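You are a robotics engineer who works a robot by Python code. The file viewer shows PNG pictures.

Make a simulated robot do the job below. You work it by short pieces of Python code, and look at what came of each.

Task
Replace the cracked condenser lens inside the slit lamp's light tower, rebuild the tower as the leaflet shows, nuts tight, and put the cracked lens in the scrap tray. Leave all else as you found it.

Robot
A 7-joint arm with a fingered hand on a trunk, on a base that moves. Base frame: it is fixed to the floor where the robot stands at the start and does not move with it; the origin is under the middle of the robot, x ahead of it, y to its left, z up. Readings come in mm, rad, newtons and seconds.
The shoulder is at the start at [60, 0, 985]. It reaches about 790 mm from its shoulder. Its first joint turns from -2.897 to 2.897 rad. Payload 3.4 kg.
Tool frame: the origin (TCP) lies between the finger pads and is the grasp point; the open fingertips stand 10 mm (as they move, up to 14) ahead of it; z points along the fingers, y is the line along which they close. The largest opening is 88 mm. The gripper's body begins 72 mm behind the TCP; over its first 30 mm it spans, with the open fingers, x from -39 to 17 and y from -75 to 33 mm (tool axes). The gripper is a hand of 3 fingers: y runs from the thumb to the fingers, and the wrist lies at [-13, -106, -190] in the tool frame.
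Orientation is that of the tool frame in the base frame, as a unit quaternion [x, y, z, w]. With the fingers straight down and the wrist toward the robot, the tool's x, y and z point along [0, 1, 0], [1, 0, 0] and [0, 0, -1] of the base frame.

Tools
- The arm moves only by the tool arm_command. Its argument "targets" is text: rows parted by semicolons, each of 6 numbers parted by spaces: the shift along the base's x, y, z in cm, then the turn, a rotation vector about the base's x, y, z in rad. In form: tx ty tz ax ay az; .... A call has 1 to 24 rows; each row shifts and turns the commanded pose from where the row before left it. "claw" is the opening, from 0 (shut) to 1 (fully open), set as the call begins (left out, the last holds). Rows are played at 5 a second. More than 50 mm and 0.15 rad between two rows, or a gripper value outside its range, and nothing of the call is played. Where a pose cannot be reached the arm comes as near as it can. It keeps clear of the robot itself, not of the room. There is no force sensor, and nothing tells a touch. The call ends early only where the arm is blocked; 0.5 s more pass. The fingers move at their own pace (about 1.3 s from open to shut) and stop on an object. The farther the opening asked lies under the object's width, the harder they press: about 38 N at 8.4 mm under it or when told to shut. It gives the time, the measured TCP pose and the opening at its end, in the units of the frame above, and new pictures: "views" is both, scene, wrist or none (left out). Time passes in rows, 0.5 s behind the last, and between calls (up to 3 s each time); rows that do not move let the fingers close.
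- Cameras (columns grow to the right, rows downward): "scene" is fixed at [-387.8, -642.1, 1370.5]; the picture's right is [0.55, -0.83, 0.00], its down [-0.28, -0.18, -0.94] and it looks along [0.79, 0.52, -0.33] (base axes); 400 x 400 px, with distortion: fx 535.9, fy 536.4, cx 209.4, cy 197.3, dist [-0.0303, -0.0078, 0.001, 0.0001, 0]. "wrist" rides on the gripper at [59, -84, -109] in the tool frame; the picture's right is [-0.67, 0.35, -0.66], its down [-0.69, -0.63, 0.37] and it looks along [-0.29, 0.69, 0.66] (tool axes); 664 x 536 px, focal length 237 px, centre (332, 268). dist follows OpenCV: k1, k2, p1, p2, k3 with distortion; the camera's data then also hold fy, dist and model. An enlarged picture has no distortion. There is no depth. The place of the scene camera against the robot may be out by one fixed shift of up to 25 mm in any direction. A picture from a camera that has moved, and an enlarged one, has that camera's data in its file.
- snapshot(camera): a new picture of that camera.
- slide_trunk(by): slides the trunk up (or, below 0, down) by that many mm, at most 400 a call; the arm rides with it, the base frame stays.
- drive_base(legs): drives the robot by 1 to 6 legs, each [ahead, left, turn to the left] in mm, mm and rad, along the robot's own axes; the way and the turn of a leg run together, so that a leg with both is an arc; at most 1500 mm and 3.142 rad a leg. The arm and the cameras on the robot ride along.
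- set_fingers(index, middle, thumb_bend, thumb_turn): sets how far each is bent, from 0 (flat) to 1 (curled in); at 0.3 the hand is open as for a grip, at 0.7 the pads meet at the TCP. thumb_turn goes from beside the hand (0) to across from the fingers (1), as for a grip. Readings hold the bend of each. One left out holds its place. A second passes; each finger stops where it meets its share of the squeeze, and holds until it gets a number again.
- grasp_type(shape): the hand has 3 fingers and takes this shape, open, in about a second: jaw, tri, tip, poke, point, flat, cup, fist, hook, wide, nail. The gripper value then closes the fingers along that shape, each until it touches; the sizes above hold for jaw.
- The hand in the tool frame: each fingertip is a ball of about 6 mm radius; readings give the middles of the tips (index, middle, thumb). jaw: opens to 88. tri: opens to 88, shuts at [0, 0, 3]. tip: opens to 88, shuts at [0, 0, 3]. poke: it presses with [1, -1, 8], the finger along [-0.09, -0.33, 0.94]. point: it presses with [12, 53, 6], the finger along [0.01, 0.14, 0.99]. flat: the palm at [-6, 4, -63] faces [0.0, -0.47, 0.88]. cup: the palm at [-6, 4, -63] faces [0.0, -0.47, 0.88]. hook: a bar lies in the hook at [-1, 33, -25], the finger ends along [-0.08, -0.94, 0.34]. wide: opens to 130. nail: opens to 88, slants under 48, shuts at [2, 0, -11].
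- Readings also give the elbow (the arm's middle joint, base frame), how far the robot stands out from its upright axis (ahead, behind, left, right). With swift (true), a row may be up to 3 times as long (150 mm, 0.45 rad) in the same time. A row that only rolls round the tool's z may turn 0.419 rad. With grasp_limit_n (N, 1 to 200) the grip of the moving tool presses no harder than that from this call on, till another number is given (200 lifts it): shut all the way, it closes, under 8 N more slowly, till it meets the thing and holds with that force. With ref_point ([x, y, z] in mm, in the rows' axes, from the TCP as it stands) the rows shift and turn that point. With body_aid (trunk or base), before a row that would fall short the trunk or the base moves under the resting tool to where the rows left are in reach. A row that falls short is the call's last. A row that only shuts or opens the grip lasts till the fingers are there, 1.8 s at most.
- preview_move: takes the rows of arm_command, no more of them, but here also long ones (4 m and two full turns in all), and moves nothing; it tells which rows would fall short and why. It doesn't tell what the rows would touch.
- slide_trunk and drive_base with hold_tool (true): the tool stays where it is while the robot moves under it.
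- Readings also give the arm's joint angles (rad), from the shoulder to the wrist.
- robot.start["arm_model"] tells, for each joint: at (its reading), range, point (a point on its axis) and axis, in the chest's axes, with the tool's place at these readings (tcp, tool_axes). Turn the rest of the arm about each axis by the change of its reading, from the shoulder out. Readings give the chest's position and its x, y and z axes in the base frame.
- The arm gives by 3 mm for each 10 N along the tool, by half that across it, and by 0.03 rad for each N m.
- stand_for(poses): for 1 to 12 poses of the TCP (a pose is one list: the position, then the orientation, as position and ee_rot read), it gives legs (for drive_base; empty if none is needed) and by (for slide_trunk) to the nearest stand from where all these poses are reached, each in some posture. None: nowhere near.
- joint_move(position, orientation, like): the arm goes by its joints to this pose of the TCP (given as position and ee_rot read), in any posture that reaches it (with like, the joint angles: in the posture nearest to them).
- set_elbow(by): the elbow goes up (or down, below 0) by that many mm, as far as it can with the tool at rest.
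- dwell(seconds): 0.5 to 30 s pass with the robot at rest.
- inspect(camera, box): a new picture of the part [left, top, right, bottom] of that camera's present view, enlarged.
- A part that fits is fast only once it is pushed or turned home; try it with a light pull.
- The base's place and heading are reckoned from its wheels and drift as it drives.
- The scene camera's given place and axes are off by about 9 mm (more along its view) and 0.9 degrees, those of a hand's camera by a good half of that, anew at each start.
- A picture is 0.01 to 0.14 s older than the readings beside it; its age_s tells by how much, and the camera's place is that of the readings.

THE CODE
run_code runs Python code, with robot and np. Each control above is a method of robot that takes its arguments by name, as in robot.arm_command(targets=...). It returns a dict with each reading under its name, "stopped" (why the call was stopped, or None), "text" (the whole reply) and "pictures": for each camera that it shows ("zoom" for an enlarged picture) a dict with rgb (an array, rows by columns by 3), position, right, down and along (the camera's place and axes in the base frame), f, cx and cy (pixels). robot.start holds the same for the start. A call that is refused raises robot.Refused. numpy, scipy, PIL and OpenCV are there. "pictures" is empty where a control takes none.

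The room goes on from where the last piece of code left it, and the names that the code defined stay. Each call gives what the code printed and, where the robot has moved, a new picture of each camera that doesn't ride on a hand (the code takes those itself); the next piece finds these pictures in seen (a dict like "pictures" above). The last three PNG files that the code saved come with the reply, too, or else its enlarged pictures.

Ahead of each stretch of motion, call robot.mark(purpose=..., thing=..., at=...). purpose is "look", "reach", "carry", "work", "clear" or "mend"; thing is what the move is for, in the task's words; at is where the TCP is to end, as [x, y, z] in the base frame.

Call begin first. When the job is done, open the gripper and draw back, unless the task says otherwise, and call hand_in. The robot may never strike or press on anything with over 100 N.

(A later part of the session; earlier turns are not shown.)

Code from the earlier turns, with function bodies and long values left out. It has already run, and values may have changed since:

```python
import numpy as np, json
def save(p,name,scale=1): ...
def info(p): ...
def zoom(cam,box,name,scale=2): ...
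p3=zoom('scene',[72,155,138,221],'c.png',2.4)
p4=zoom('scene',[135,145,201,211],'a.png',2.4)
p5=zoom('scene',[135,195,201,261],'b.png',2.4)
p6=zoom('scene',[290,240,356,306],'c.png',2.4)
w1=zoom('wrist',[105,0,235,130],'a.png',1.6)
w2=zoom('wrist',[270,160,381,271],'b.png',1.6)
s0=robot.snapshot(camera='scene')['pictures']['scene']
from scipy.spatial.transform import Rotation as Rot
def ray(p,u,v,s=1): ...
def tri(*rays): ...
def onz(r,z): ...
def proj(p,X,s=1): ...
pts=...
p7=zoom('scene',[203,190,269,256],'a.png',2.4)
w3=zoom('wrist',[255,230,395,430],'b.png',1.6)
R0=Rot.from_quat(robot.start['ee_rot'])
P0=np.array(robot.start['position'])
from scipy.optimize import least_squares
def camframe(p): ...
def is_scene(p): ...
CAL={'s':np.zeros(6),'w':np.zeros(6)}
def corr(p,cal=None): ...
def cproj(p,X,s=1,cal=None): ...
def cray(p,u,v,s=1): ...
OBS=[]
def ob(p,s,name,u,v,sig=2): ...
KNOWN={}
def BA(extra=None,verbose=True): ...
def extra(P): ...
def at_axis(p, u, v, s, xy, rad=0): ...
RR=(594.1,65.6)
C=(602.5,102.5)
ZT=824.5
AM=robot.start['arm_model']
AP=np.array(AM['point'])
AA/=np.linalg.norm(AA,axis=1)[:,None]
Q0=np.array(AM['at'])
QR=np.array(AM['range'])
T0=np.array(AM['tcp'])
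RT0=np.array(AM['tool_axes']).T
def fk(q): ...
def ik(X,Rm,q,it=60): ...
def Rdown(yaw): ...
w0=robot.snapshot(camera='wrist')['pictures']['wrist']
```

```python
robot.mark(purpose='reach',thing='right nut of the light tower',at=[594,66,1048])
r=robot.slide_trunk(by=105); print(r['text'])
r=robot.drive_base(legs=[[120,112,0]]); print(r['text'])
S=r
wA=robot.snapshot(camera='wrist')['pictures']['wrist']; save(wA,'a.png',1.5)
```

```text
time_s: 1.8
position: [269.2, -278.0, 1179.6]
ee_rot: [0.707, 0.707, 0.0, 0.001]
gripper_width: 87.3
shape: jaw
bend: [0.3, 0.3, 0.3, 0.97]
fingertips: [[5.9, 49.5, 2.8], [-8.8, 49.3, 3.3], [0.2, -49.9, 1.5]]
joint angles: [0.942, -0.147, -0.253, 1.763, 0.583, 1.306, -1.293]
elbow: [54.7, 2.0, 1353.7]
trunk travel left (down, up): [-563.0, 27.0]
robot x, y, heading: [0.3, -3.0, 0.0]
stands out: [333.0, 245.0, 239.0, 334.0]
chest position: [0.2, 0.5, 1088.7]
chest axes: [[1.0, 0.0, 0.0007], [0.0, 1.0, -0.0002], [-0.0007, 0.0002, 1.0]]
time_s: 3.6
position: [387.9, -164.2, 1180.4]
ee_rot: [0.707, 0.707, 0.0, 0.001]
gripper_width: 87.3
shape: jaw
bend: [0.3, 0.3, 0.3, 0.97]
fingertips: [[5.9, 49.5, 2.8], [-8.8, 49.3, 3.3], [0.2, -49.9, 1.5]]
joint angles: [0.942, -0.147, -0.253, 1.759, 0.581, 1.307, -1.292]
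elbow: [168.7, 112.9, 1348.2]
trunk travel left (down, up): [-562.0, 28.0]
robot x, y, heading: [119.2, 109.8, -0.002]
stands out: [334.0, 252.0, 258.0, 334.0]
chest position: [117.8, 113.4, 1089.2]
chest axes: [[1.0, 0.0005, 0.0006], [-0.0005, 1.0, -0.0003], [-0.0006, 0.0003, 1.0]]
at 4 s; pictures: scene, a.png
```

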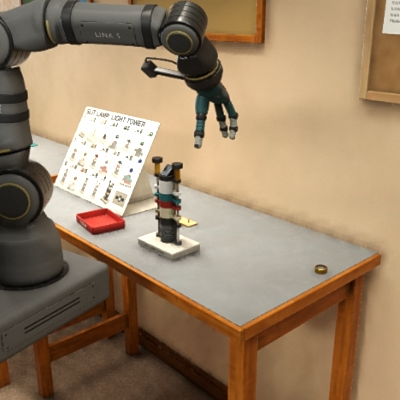

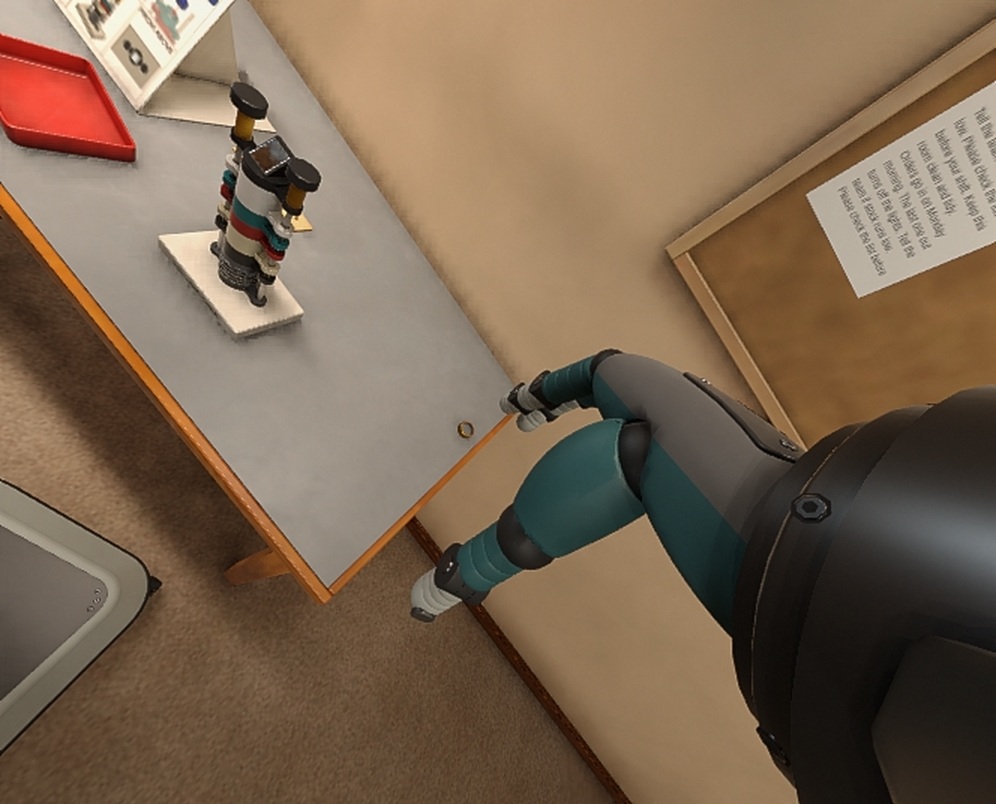

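```python
q1=zoom('scene',[70,98,166,194],'a.png',2.6)
q2=zoom('scene',[135,150,201,216],'b.png',2.4)
wA1=zoom('wrist',[125,48,249,148],'c.png',1.6)
print(np.round(Rot.from_quat(S['ee_rot']).inv().apply(wA1['position']-np.array(S['position'])),1))
```

```text
[  59.   -82.6 -108.5]
at 4 s; pictures: a.png, b.png, c.png
```

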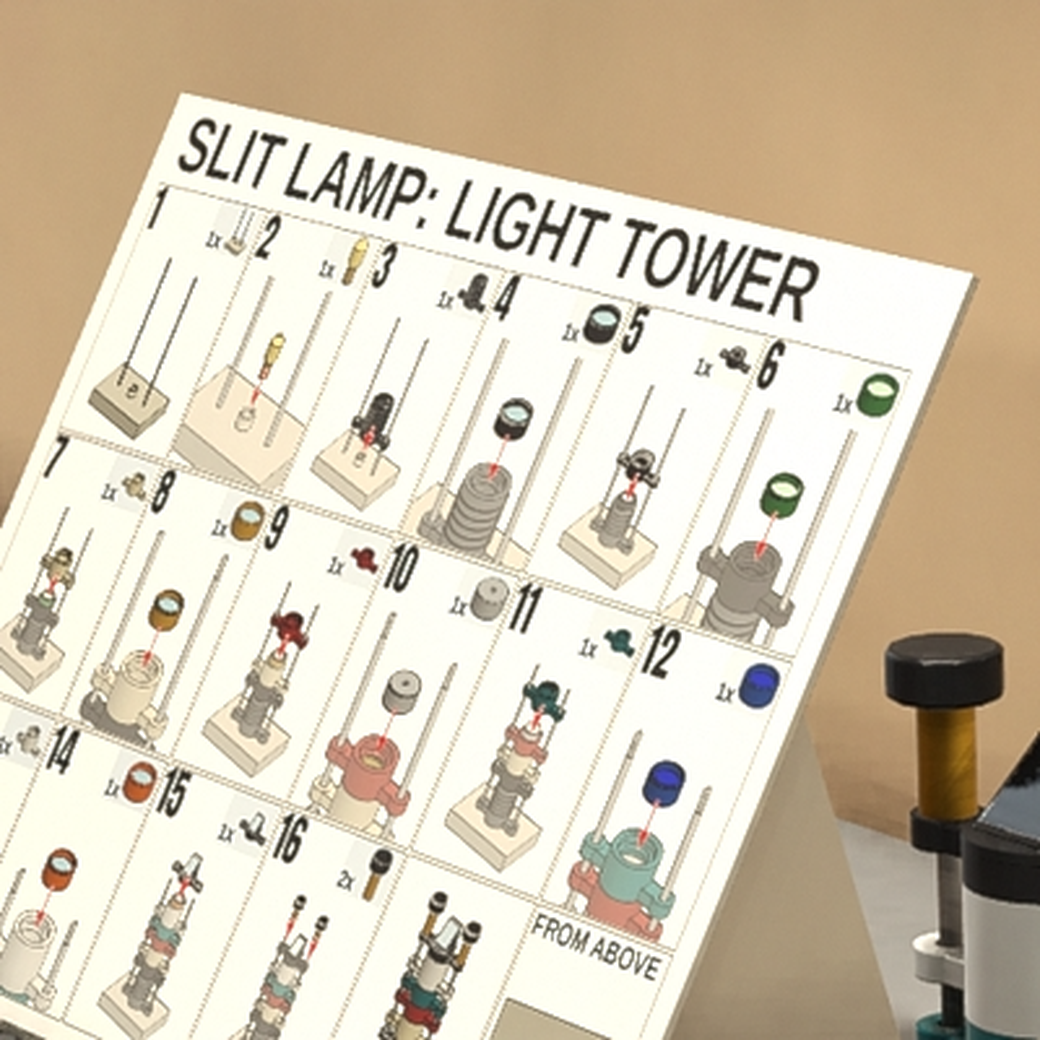

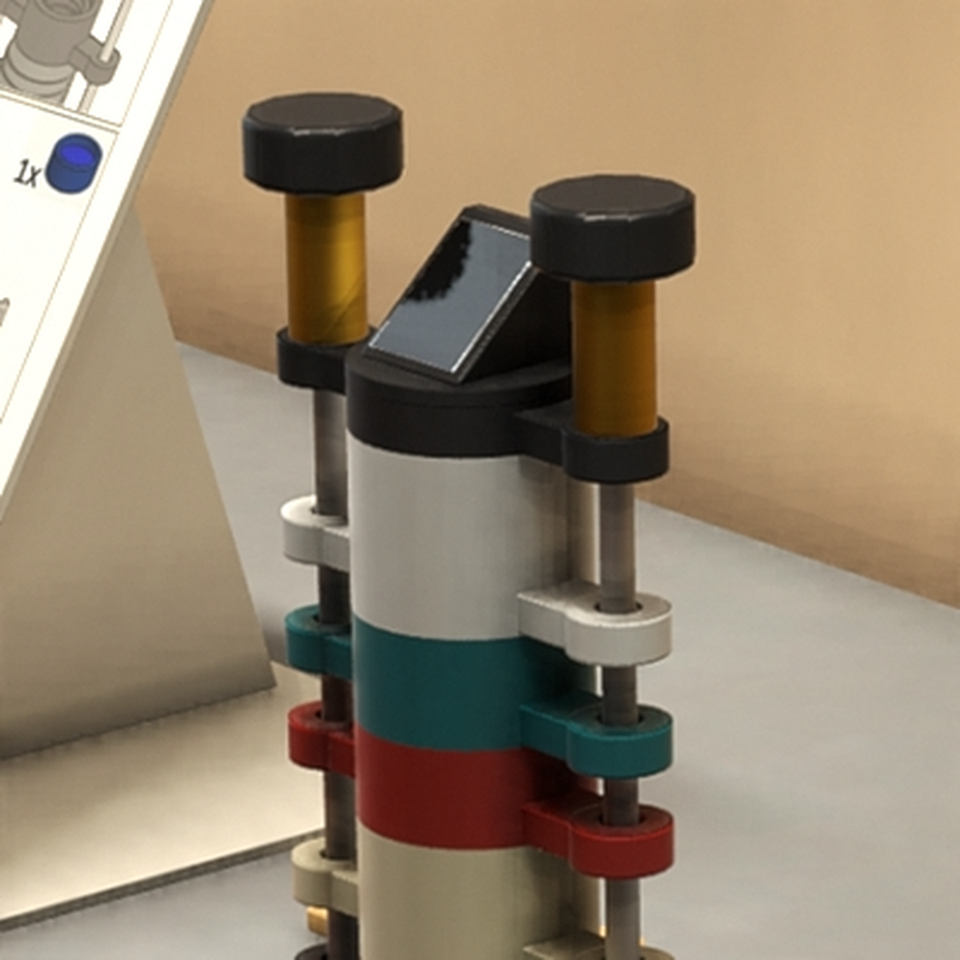

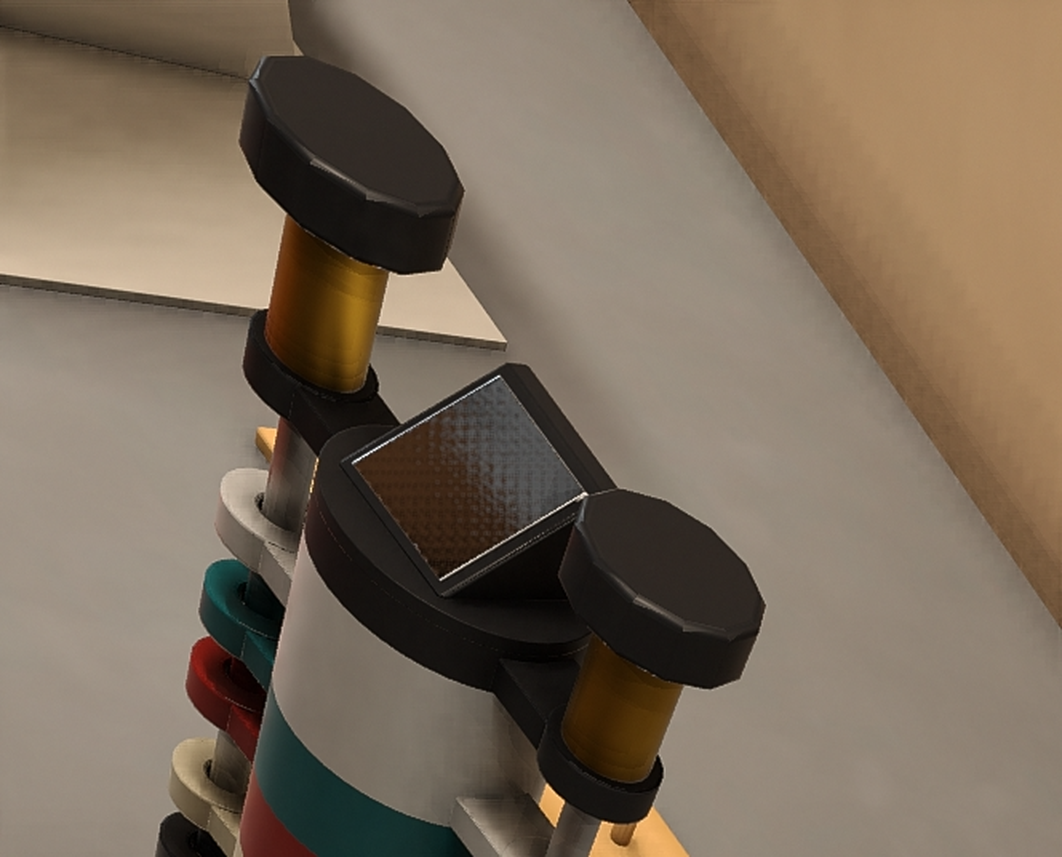

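```python
wA2=zoom('wrist',[92,130,216,230],'a.png',1.6)
wA3=zoom('wrist',[265,235,389,335],'b.png',1.6)
q3=zoom('scene',[183,95,249,161],'c.png',2.4)
SA=S
```

```text
at 4 s; pictures: a.png, b.png, c.png
```

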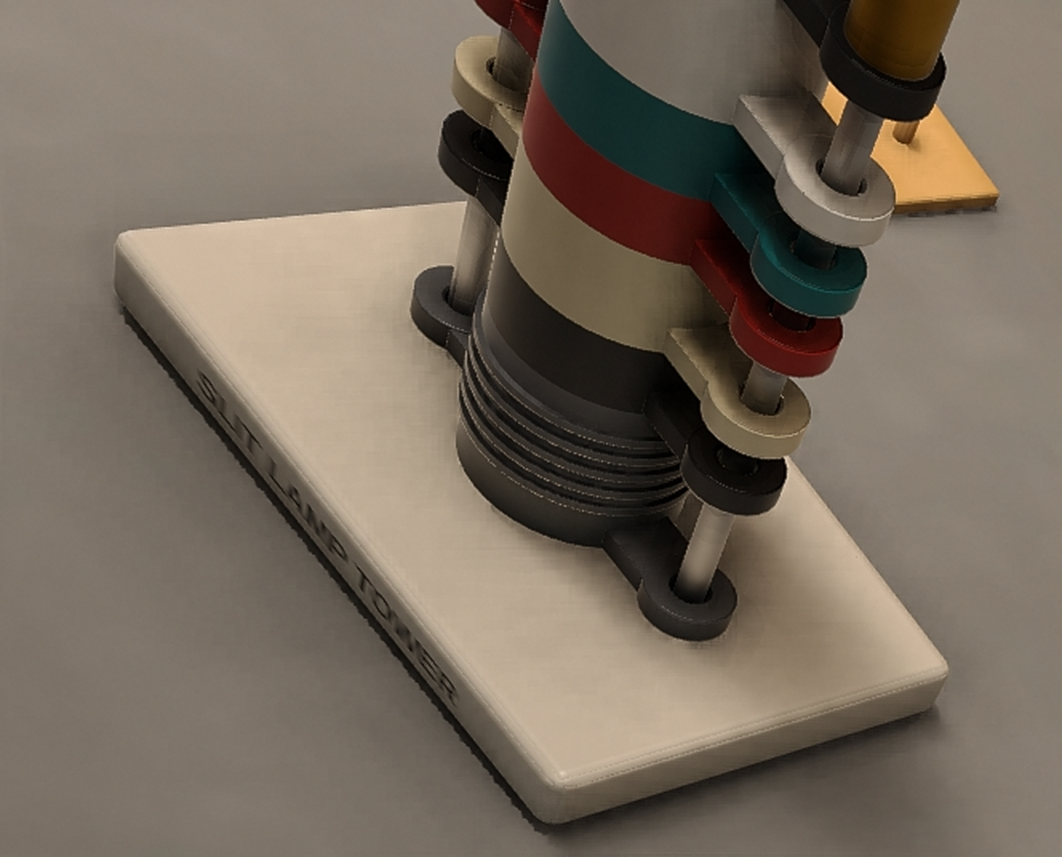

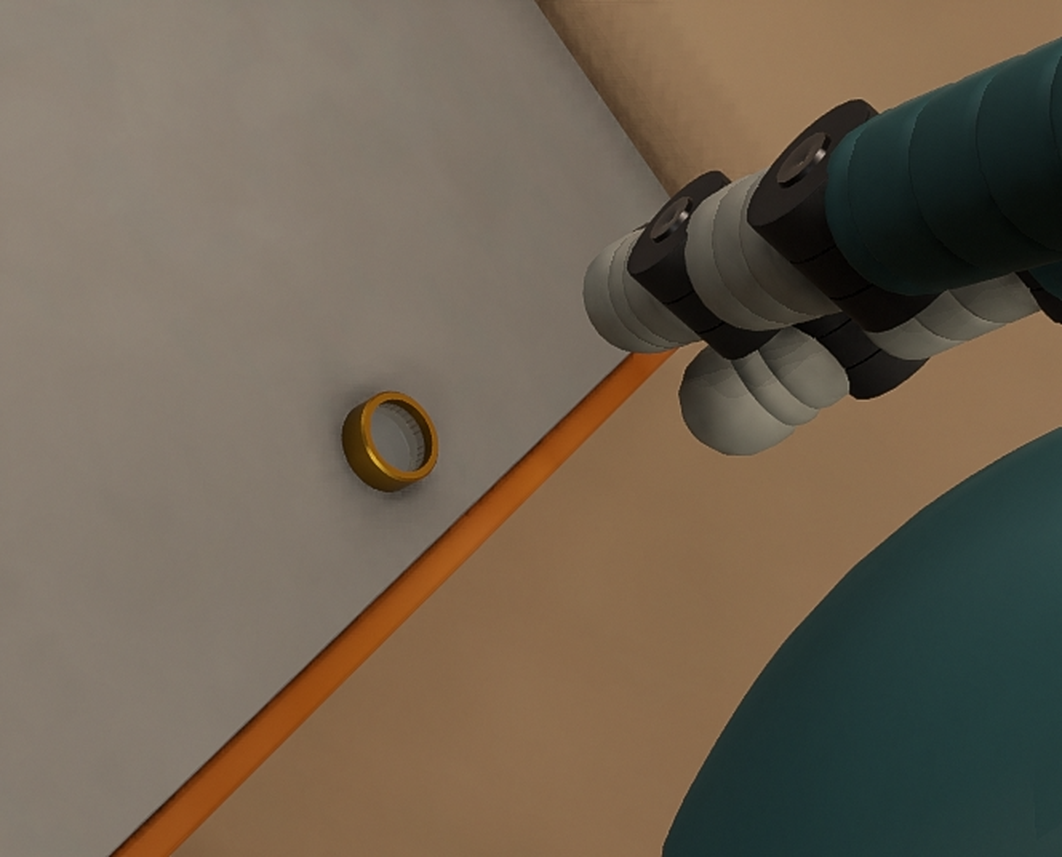

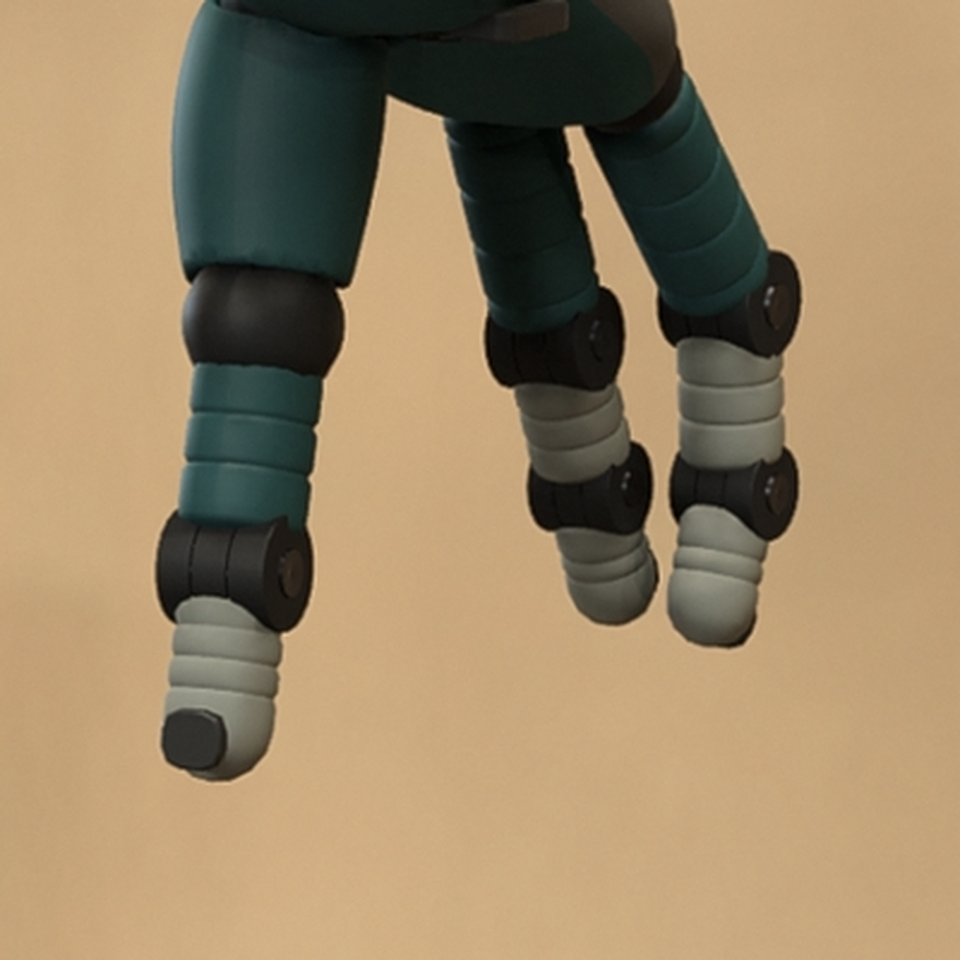

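```python
ob(q2,2.4,'knobR',613,196,2); ob(wA1,1.6,'knobR',669,562,3)
ob(q2,2.4,'knobL',323,111,2); ob(wA1,1.6,'knobL',357,134,3)
ob(q2,2.4,'mirFL',369,345,2); ob(wA1,1.6,'mirFL',352,463,2)
ob(q2,2.4,'mirFR',453,371,2); ob(wA1,1.6,'mirFR',440,580,2)
ob(q2,2.4,'mirTL',468,217,2); ob(wA1,1.6,'mirTL',500,376,2)
ob(wA2,1.6,'FL top',123,236,4); ob(wA2,1.6,'FR top',562,778,4); ob(wA2,1.6,'BR top',945,665,4); ob(wA2,1.6,'R rod foot',692,592,3); ob(wA2,1.6,'L rod foot',463,299,4); ob(wA2,1.6,'plate corner',997,197,3)
ob(wA3,1.6,'lens top',399,436,2)
ob(wA,1.5,'tc0',328,586,1.5)
def addtips(S,tag):
    R=Rot.from_quat(S['ee_rot']); 
    for n,t in zip('imt',S['fingertips']): KNOWN[n+tag]=np.array(S['position'])+R.apply(t)
addtips(SA,'A')
ob(q3,2.4,'iA',610,580,8); ob(q3,2.4,'mA',712,602,8); ob(q3,2.4,'tA',219,727,8)
ob(wA3,1.6,'mA',738,398,12); ob(wA3,1.6,'iA',642,293,12)
VD={}
def vkey(p): return tuple(np.round(p['position'],1))
def corr(p,cal=None):
    cal=cal or CAL
    d=cal['s'] if is_scene(p) else cal['w']+cal.get(vkey(p),0)
    o,M=camframe(p)
    return o+M.T@d[:3], Rot.from_rotvec(d[3:]).as_matrix()@M
VSIG={vkey(w1):(2.5,0.003)}
def BA(extra=None,verbose=True):
    names=sorted({o[3] for o in OBS}-set(KNOWN))
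    views=sorted({vkey(o[0]) for o in OBS if not is_scene(o[0])})
    X0=[]
    for n in names:
        rs=[cray(o[0],o[1],o[2]) for o in OBS if o[3]==n]
        X0.append(tri(*rs)[0] if len(rs)>1 else onz(rs[0],850))
    x0=np.r_[CAL['s'],CAL['w'],np.ravel(X0),np.zeros(6*len(views))]; nv=12+3*len(names)
    def unpack(x):
        P=dict(KNOWN); P.update({n:x[12+3*i:15+3*i] for i,n in enumerate(names)})
        cal={'s':x[:6],'w':x[6:12]}; cal.update({v:x[nv+6*i:nv+6*i+6] for i,v in enumerate(views)})
        return cal,P
    groups={}
    for o in OBS: groups.setdefault(id(o[0]),[]).append(o)
    def res(x):
        cal,P=unpack(x); r=[]
        for g in groups.values():
            uv=cproj(g[0][0],np.array([P[o[3]] for o in g]),1,cal)
            r+=list(((uv-np.array([[o[1],o[2]] for o in g]))/np.array([o[4] for o in g])[:,None]).ravel())
        r+=list(x[:3]/15)+list(x[3:6]/0.012)+list(x[6:9]/4)+list(x[9:12]/0.008)
        for v in views:
            a,b=VSIG.get(v,(0.6,0.001)); r+=list(cal[v][:3]/a)+list(cal[v][3:]/b)
        if extra: r+=list(extra(P))
        return np.array(r)
    sol=least_squares(res,x0,x_scale='jac')
    cal,P=unpack(sol.x); CAL.update(cal)
    cov=np.linalg.pinv(sol.jac.T@sol.jac); sd=np.sqrt(np.diag(cov))
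    if verbose:
        np.set_printoptions(suppress=True,linewidth=160)
        print('cost',round(sol.cost,1),'s',cal['s'].round(4),'w',cal['w'].round(4),sd[6:12].round(4))
        for v in views: print(v,cal[v].round(4))
        for i,n in enumerate(names): print(n,P[n].round(1),sd[12+3*i:15+3*i].round(1))
    return P,sol
def extra2(P):
    return extra(P)+list((P['knobR']-P['R rod foot'])[:2]/0.5)+list((P['knobL']-P['L rod foot'])[:2]/0.5)+[(P['knobR'][2]-P['knobL'][2])/0.3,(P['mirFL'][2]-P['mirFR'][2])/0.2]
P,sol=BA(extra2)
print(info(wA))
```

```text
cost 14.9 s [  8.0852 -10.7658 -21.6043  -0.0076  -0.0168   0.0007] w [ 3.6327 -5.0283 -8.2932 -0.0073  0.0034 -0.0068] [0.962  1.2057 1.4546 0.0041 0.0028 0.0036]
(np.float64(185.4), np.float64(-218.3), np.float64(1183.7)) [ 1.1593 -0.664  -0.0482  0.0006 -0.0009  0.0003]
(np.float64(305.1), np.float64(-105.0), np.float64(1288.7)) [ 0.015  -0.0749 -0.1838 -0.0002  0.0002 -0.0001]
BR top [637.6  31.8 840.2] [3.1 2.1 2.9]
FL top [578.1 183.2 840.1] [3.  2.9 2.9]
FR top [548.5  52.1 840.1] [2.6 2.  2.8]
L rod foot [615.8 144.4 849.4] [3.1 2.7 3. ]
R rod at teal [598.8  70.2 961.1] [2.8 2.2 2.3]
R rod foot [598.8  70.2 849.3] [2.8 2.1 3. ]
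knobL [ 616.   144.1 1051.7] [3.1 2.7 1.9]
knobR [ 598.8   70.5 1051.8] [2.8 2.1 1.8]
lens top [ 693.1 -270.9  833.3] [2.9 1.7 2.6]
mirFL [ 598.   120.7 1018.4] [2.9 2.4 2. ]
mirFR [ 593.3   99.7 1018.4] [2.8 2.2 2. ]
mirTL [ 619.2  116.5 1036.4] [3.2 2.6 2.1]
peg top [771.6 159.8 836.8] [12.7  8.5  7.2]
plate corner [780.6 134.9 825.3] [5.3 3.6 4.2]
tc0 [ 389.1 -228.6  820.4] [1.8 1.3 2.8]
tc1 [ 874.5 -352.6  820.4] [5.5 2.5 2.9]
{'position': array([ 305.1, -105. , 1288.7]), 'right': array([ 0.348 , -0.6697,  0.656 ]), 'down': array([-0.6285, -0.6859, -0.3668]), 'along': array([ 0.6957, -0.2846, -0.6596]), 'f': 236.7, 'cx': 332.0, 'cy': 268.0, 'age_s': 0.126}
at 4 s; pictures: none, as the robot has not moved
```

```python
np.set_printoptions(suppress=True,linewidth=160)
RD=Rot.from_matrix(Rdown(0))
def Ry(yaw): return Rot.from_euler('z',yaw)*RD
CMD={'p':np.array(S['position'],float),'R':Rot.from_quat(S['ee_rot']),'yaw':0.0}
LOG=[]
def rows_txt(rows): return '; '.join(' '.join(f'{v:.5f}' for v in r) for r in rows)
def play(poses,claw=None,views='none',preview=False,**kw):
    """poses: list of (pos, Rotation), one per row"""
    global S
    out=None
    for k in range(0,len(poses),24):
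        p,R=CMD['p'],CMD['R']; rows=[]
        for pp,RR_ in poses[k:k+24]:
            rows.append(np.r_[(np.array(pp)-p)/10,(RR_*R.inv()).as_rotvec()]); p,R=np.array(pp,float),RR_
        a=dict(targets=rows_txt(rows),views=views if k+24>=len(poses) else 'none',**kw)
        if claw is not None: a['claw']=claw
        out=robot.arm_command(**a); S=out
        CMD['p'],CMD['R']=p,R
        if out['stopped']: print('STOPPED',out['stopped']); print(out['text']); break
    Rm=Rot.from_quat(S['ee_rot']); LOG.append((CMD['p'].copy(),CMD['R'],S))
    print('t',S['time_s'],'cmd',CMD['p'].round(1),'err',(np.array(S['position'])-CMD['p']).round(1),'rot err',(Rm*CMD['R'].inv()).as_rotvec().round(3),'w',S['gripper_width'],'q',np.round(S['joint angles'],2),'chest z',S['chest position'][2])
    known={'time_s','position','ee_rot','gripper_width','shape','bend','fingertips','joint angles','elbow','trunk travel left (down, up)','robot x, y, heading','stands out','chest position','chest axes'}
    for l in S['text'].split('\n'):
        if l.split(':')[0] not in known: print('  >',l)
    return out
def path(wps,v=35,w=0.14,ease=True,n=None):
    """wps: list of (x,y,z,yaw); corners rounded lightly; returns poses"""
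    W=np.array([np.r_[CMD['p'],CMD['yaw']]]+[np.array(x,float) for x in wps])
    seg=np.array([max(np.linalg.norm(W[i+1,:3]-W[i,:3])/v,abs(W[i+1,3]-W[i,3])/w,1e-6) for i in range(len(W)-1)])
    s=np.r_[0,np.cumsum(seg)]; L=s[-1]
    N=n or max(1,int(np.ceil(L+(1.2 if ease and L>2 else 0))))
    wt=np.ones(N)
    if ease and N>=4: wt[0]=wt[-1]=0.45
    t=np.cumsum(wt)/wt.sum()*L
    Q=np.array([[np.interp(x,s,W[:,j]) for j in range(4)] for x in t])
    return Q
def go(wps,claw=None,v=35,w=0.14,ease=True,n=None,hold=0,**kw):
    Q=path(wps,v,w,ease,n)
    Q=list(Q)+[Q[-1]]*hold
    o=play([(q[:3],Ry(q[3])) for q in Q],claw=claw,**kw); CMD['yaw']=Q[-1][3]; return o
def prev(wps,v=100,w=0.4):
    Q=path(wps,v,w,False); p,R=CMD['p'],CMD['R']; rows=[]
    for q in Q:
        rows.append(np.r_[(q[:3]-p)/10,(Ry(q[3])*R.inv()).as_rotvec()]); p,R=q[:3],Ry(q[3])
    print(len(rows),robot.preview_move(targets=rows_txt(rows))['text'])
prev([(540,10,1150,-1.1),(599,70,1085,-2.5),(599,70,1049,-2.5),(599,70,1049,2.5)],w=0.45)
```

```text
18 every row is in reach
fingertips at the last pose, as now bent (base frame): [[558.0, 94.0, 1048.0], [566.0, 106.0, 1047.0], [640.0, 39.0, 1049.0]]
at 4 s; pictures: scene
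```

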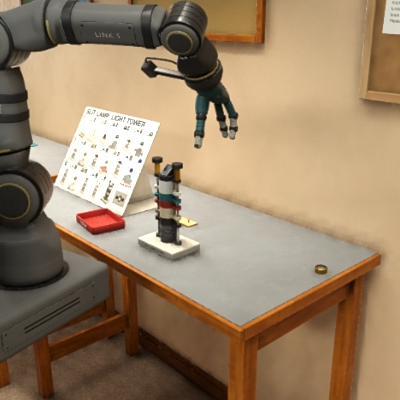

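```python
go([(550,40,1135,-1.0)],claw=0.5)
print(S['fingertips'])
wB=robot.snapshot(camera='wrist')['pictures']['wrist']; save(wB,'a.png',1.5); SB=S
def camoff(p): return np.round(CMD['R'].inv().apply(p['position']-CMD['p']),1)
print(camoff(wB))
def zoomat(cam,X,name,size=None,scale=None):
    if cam=='scene':
        u,v=cproj(s0,X); h=(size or 66)/2; u=min(max(u,h),400-h); v=min(max(v,h),400-h)
        box=[u-h,v-h,u+h,v+h]; sc=scale or 2.4
    else:
        p=robot.snapshot(camera='wrist')['pictures']['wrist']
        u,v=cproj(p,X); h=(size or 110)/2; h2=h*536/664; u=min(max(u,h),664-h); v=min(max(v,h2),536-h2)
        box=[u-h,v-h2,u+h,v+h2]; sc=scale or 1.6
    return zoom(cam,[int(round(b)) for b in box],name,sc)
wB1=zoomat('wrist',[607,107,1030],'b.png',150)
wB2=zoomat('wrist',[775,200,830],'c.png',110)
```

```text
t 6.5 cmd [ 550.   40. 1135.] err [-0.2 -2.2  4. ] rot err [-0.001 -0.002  0.005] w 43.6 q [ 1.39 -0.5   1.09  1.92  0.01  0.96  0.75] chest z 1089.0
  > joints allow a turn about the tool's z of: [1.571, -3.142]
[[5.1, 28.4, 3.9], [-9.5, 28.2, 3.2], [0.2, -29.5, 2.1]]
[  58.7  -83.1 -110.8]
at 6 s; pictures: scene, a.png, b.png, c.png
```

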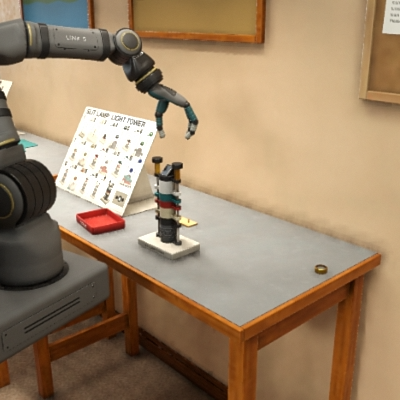

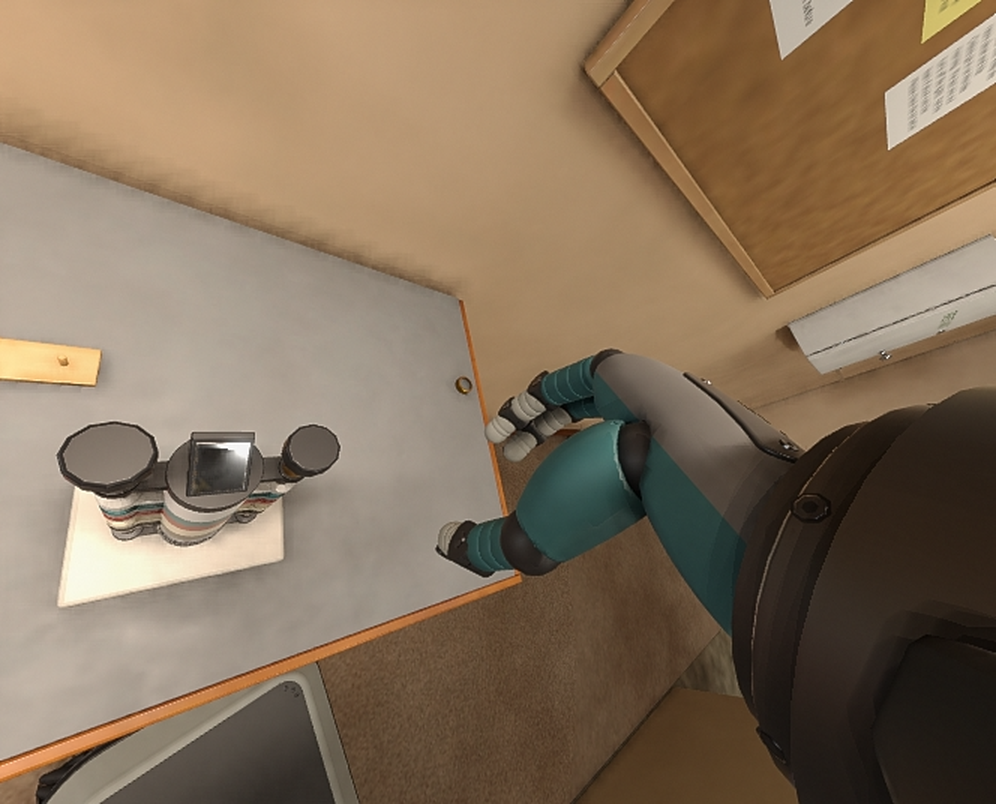

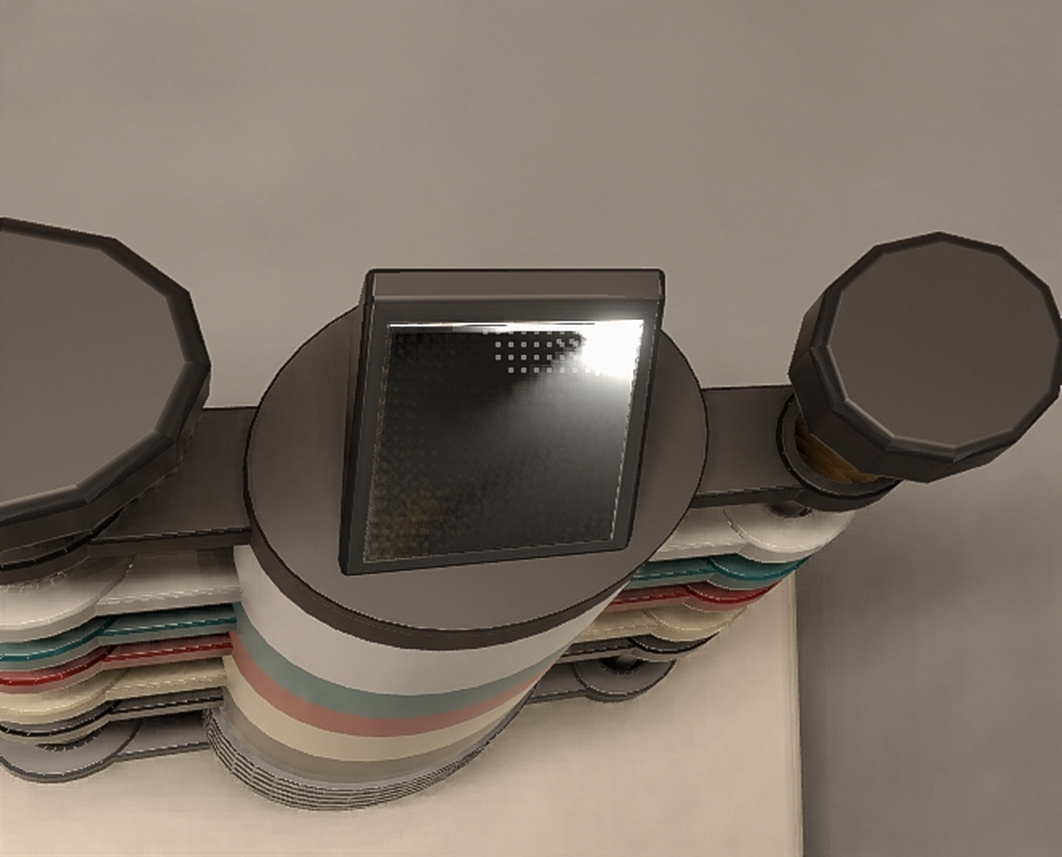

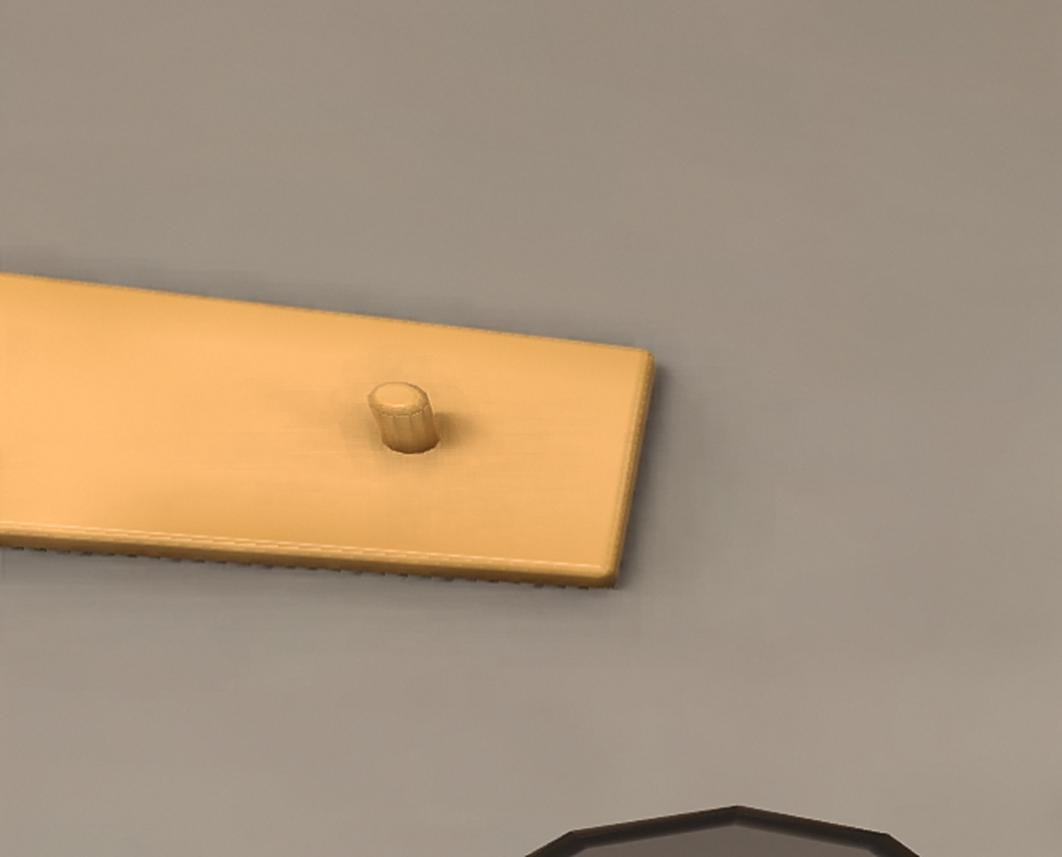

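```python
wB3=zoom('wrist',[30,255,236,421],'a.png',1.6)
wB4=zoom('wrist',[275,190,405,400],'b.png',1.6)
q4=zoomat('scene',[550,40,1120],'c.png')
r=robot.snapshot(camera='wrist'); print({k:v for k,v in r.items() if k not in('pictures',)})
def fkS(S):
    x,Rm,_,_=fk(S['joint angles']); A=np.array(S['chest axes']).T
    return (np.array(S['chest position'])+A@x).round(1)
for s_,w_ in ((robot.start,w1),(SA,wA),(SB,wB)):
    o,M=camframe(w_); Rq=Rot.from_quat(s_['ee_rot'])
    print(s_['position'],fkS(s_),(o-Rq.apply([59,-84,-109])).round(1)); print(Rq.inv().apply(M).round(4))
```

```text
{'stopped': None, 'text': 'taken', 'taken': ''}
[268.7, -277.9, 1077.0] [ 270.6 -278.1 1076.4] [ 269.2 -277.5 1074.7]
[[-0.6708  0.3472 -0.6552]
 [-0.6854 -0.6277  0.3691]
 [-0.2832  0.6967  0.6591]]
[387.9, -164.2, 1180.4] [ 389.2 -165.1 1182.2] [ 389.3 -164.2 1179.9]
[[-0.6706  0.3489 -0.6546]
 [-0.6854 -0.629   0.3669]
 [-0.2837  0.6948  0.661 ]]
[549.8, 37.8, 1139.0] [ 550.6   37.2 1138.2] [ 551.    39.  1136.9]
[[-0.6694  0.3506 -0.6549]
 [-0.6863 -0.6293  0.3646]
 [-0.2843  0.6935  0.6618]]
at 6 s; pictures: a.png, b.png, c.png
```

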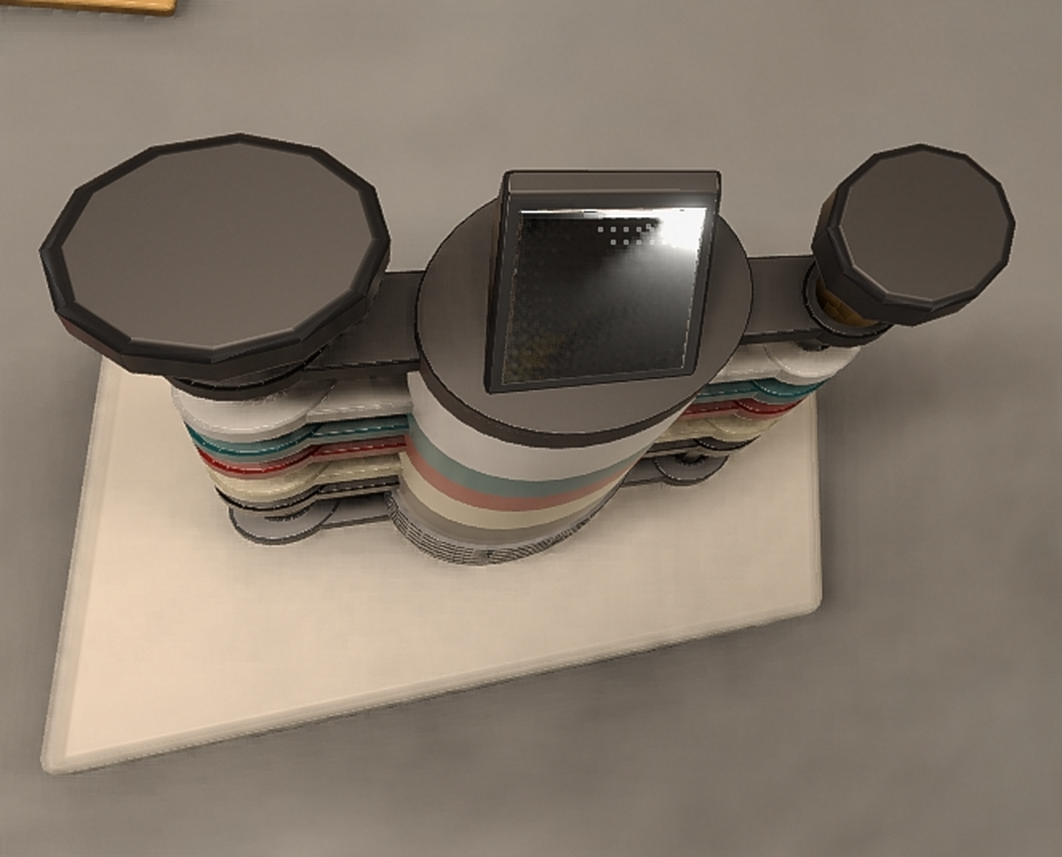

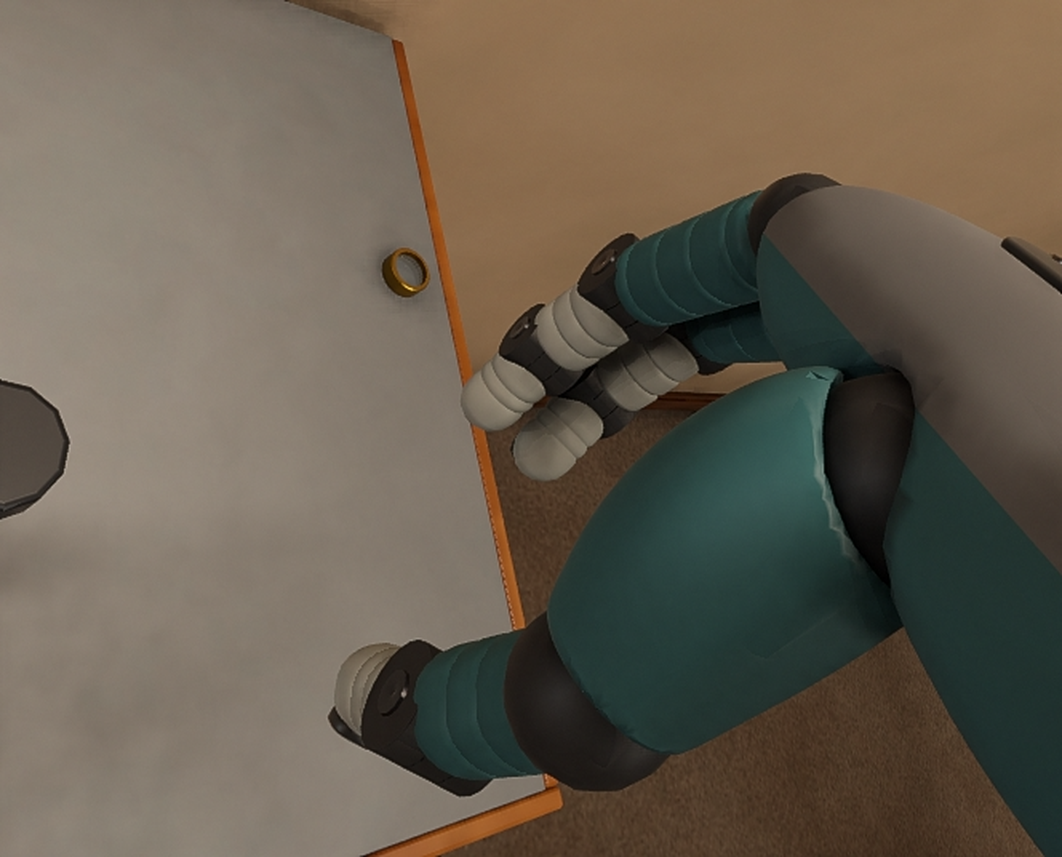

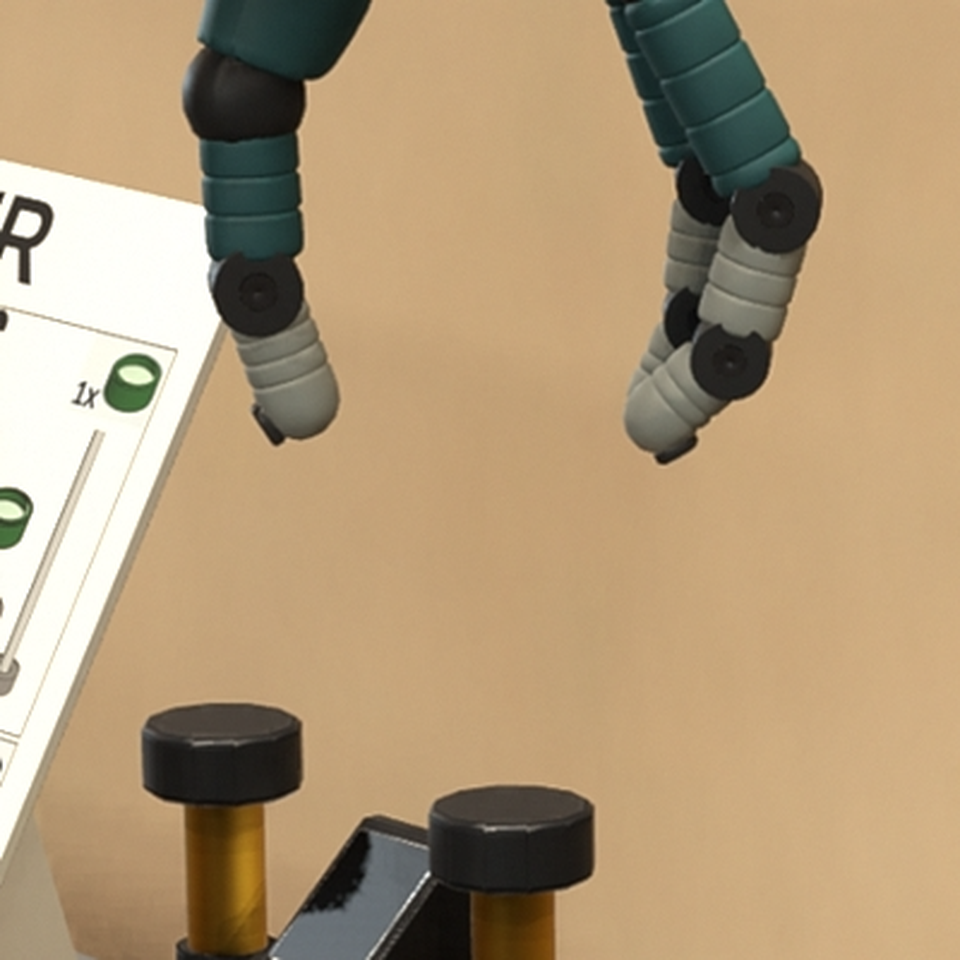

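```python
ob(wB3,1.6,'knobL',224.7,247.7,2); ob(wB3,1.6,'knobR',921.5,225.4,2)
ob(wB3,1.6,'mirFL',503,384,2); ob(wB3,1.6,'mirFR',685,369,2); ob(wB3,1.6,'mirTL',521,209,2)
ob(wB3,1.6,'FL top',52,760,5); ob(wB3,1.6,'FR top',815,602,4)
ob(wB2,1.6,'peg top',399,396,3); ob(wB2,1.6,'plate corner',650,354,4)
ob(wB4,1.6,'lens top',408,271,1.5); ob(wB4,1.6,'tc1',391,40,2); ob(wB4,1.6,'tc0',545,787,3)
def tcp_from_cam(p,S):
    Rq=Rot.from_quat(S['ee_rot']); return p['position']-Rq.apply([59,-84,-109])
def addtips(S,tag,p):
    R=Rot.from_quat(S['ee_rot']); c=tcp_from_cam(p,S)
    for n,t in zip('imt',S['fingertips']): KNOWN[n+tag]=c+R.apply(t)
addtips(robot.start,'0',w1); addtips(SA,'A',wA); addtips(SB,'B',wB)
ob(wB4,1.6,'iB',490,402,6); ob(wB4,1.6,'mB',544,449,6)
ob(q4,2.4,'tB',300,400,6); ob(q4,2.4,'mB',660,418,6)
P,sol=BA(extra2)
def resid(P,thr=1.5):
    for p,u,v,n,sg in OBS:
        e=(cproj(p,P[n])-[u,v])/sg
        if np.abs(e).max()>thr: print(n,'scene' if is_scene(p) else vkey(p),e.round(1))
resid(P)
```

```text
cost 24.5 s [  5.7702  -4.346  -26.7671  -0.0137  -0.0192  -0.0016] w [ 3.6451 -5.8124 -9.3345 -0.0083  0.0016 -0.0114] [0.7446 0.7965 1.0582 0.0022 0.0021 0.0019]
(np.float64(185.4), np.float64(-218.3), np.float64(1183.7)) [-0.097  -0.056   0.8816  0.0009 -0.0005 -0.0008]
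(np.float64(305.1), np.float64(-105.0), np.float64(1288.7)) [-0.0146 -0.0593  0.0654 -0.0003  0.     -0.0004]
(np.float64(554.5), np.float64(141.7), np.float64(1245.8)) [ 0.1022 -0.0682 -0.3262  0.      0.0001  0.0003]
BR top [640.7  33.  840.5] [1.4 1.  1.4]
FL top [582.  185.5 840.4] [1.1 1.2 1.4]
FR top [551.2  53.7 840.4] [1.  0.9 1.3]
L rod foot [619.  146.1 850. ] [1.  1.  1.3]
R rod at teal [602.   71.7 961.6] [0.9 0.9 1.1]
R rod foot [602.   71.7 849.7] [0.8 0.8 1.3]
knobL [ 619.1  145.8 1052.9] [0.9 0.9 0.7]
knobR [ 602.    72.1 1052.8] [0.7 0.7 0.7]
lens top [ 696.9 -271.   831.5] [1.2 0.9 1.5]
mirFL [ 600.7  122.1 1019.8] [0.8 0.8 0.8]
mirFR [ 595.6  100.7 1019.8] [0.8 0.8 0.8]
mirTL [ 621.3  117.2 1038.2] [0.8 0.8 0.8]
peg top [774.7 160.1 838.8] [1.5 1.2 1.9]
plate corner [786.6 137.2 825.3] [1.5 1.2 1.9]
tc0 [ 390.  -227.6  819.6] [1.1 1.  1.7]
tc1 [ 877.2 -353.7  819.6] [2.2 1.6 1.8]
mirTL scene [-1.6 -0.1]
at 6 s; pictures: none, as the robot has not moved
```

```python
OFF=np.array([-2.2,0.6,0.])
def path(wps,v=35,w=0.14,ease=True,n=None,off=None):
    off=OFF if off is None else off
    W=np.array([np.r_[CMD['p']+CMD['R'].apply(off),CMD['yaw']]]+[np.array(x,float) for x in wps])
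    seg=np.array([max(np.linalg.norm(W[i+1,:3]-W[i,:3])/v,abs(W[i+1,3]-W[i,3])/w,1e-6) for i in range(len(W)-1)])
    s=np.r_[0,np.cumsum(seg)]; L=s[-1]
    N=n or max(1,int(np.ceil(L+(1.2 if ease and L>2.8 else 0))))
    wt=np.ones(N)
    if ease and N>=4 and L>2.8: wt[0]=wt[-1]=0.45
    t=np.cumsum(wt)/wt.sum()*L
    Q=np.array([[np.interp(x,s,W[:,j]) for j in range(4)] for x in t])
    for q in Q: q[:3]-=Ry(q[3]).apply(off)
    return Q
def go(wps,claw=None,v=35,w=0.14,ease=True,n=None,hold=0,off=None,**kw):
    Q=path(wps,v,w,ease,n,off)
    Q=list(Q)+[Q[-1]]*hold
    o=play([(q[:3],Ry(q[3])) for q in Q],claw=claw,**kw); CMD['yaw']=Q[-1][3]; return o
def look():
    p=robot.snapshot(camera='wrist')['pictures']['wrist']
    c=tcp_from_cam(p,S); print('tcp by cam - cmd',(c-CMD['p']).round(1),'fk - cmd',(fkS(S)-CMD['p']).round(1)); return p
go([(602,72,1075,-2.5)],claw=0.45)
wC=look(); SC=S; save(wC,'a.png',1.5)
wC1=zoomat('wrist',[605,85,1045],'b.png',220)
q5=zoomat('scene',[605,85,1050],'c.png')
print(S['fingertips'])
```

```text
t 9.4 cmd [ 603.8   70.6 1075. ] err [ 0.8 -1.5 -0.4] rot err [ 0.     0.004 -0.002] w 39.9 q [ 2.52 -1.08  1.74  0.99  0.47  2.02  1.96] chest z 1088.6
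  > joints allow a turn about the tool's z of: [0.0, -4.712]
tcp by cam - cmd [ 0.7 -0.9  0.6] fk - cmd [ 1.9 -1.4  1.1]
[[4.8, 25.3, 2.5], [-8.7, 25.9, 2.8], [-0.5, -26.6, 2.2]]
at 9 s; pictures: scene, a.png, b.png, c.png
```

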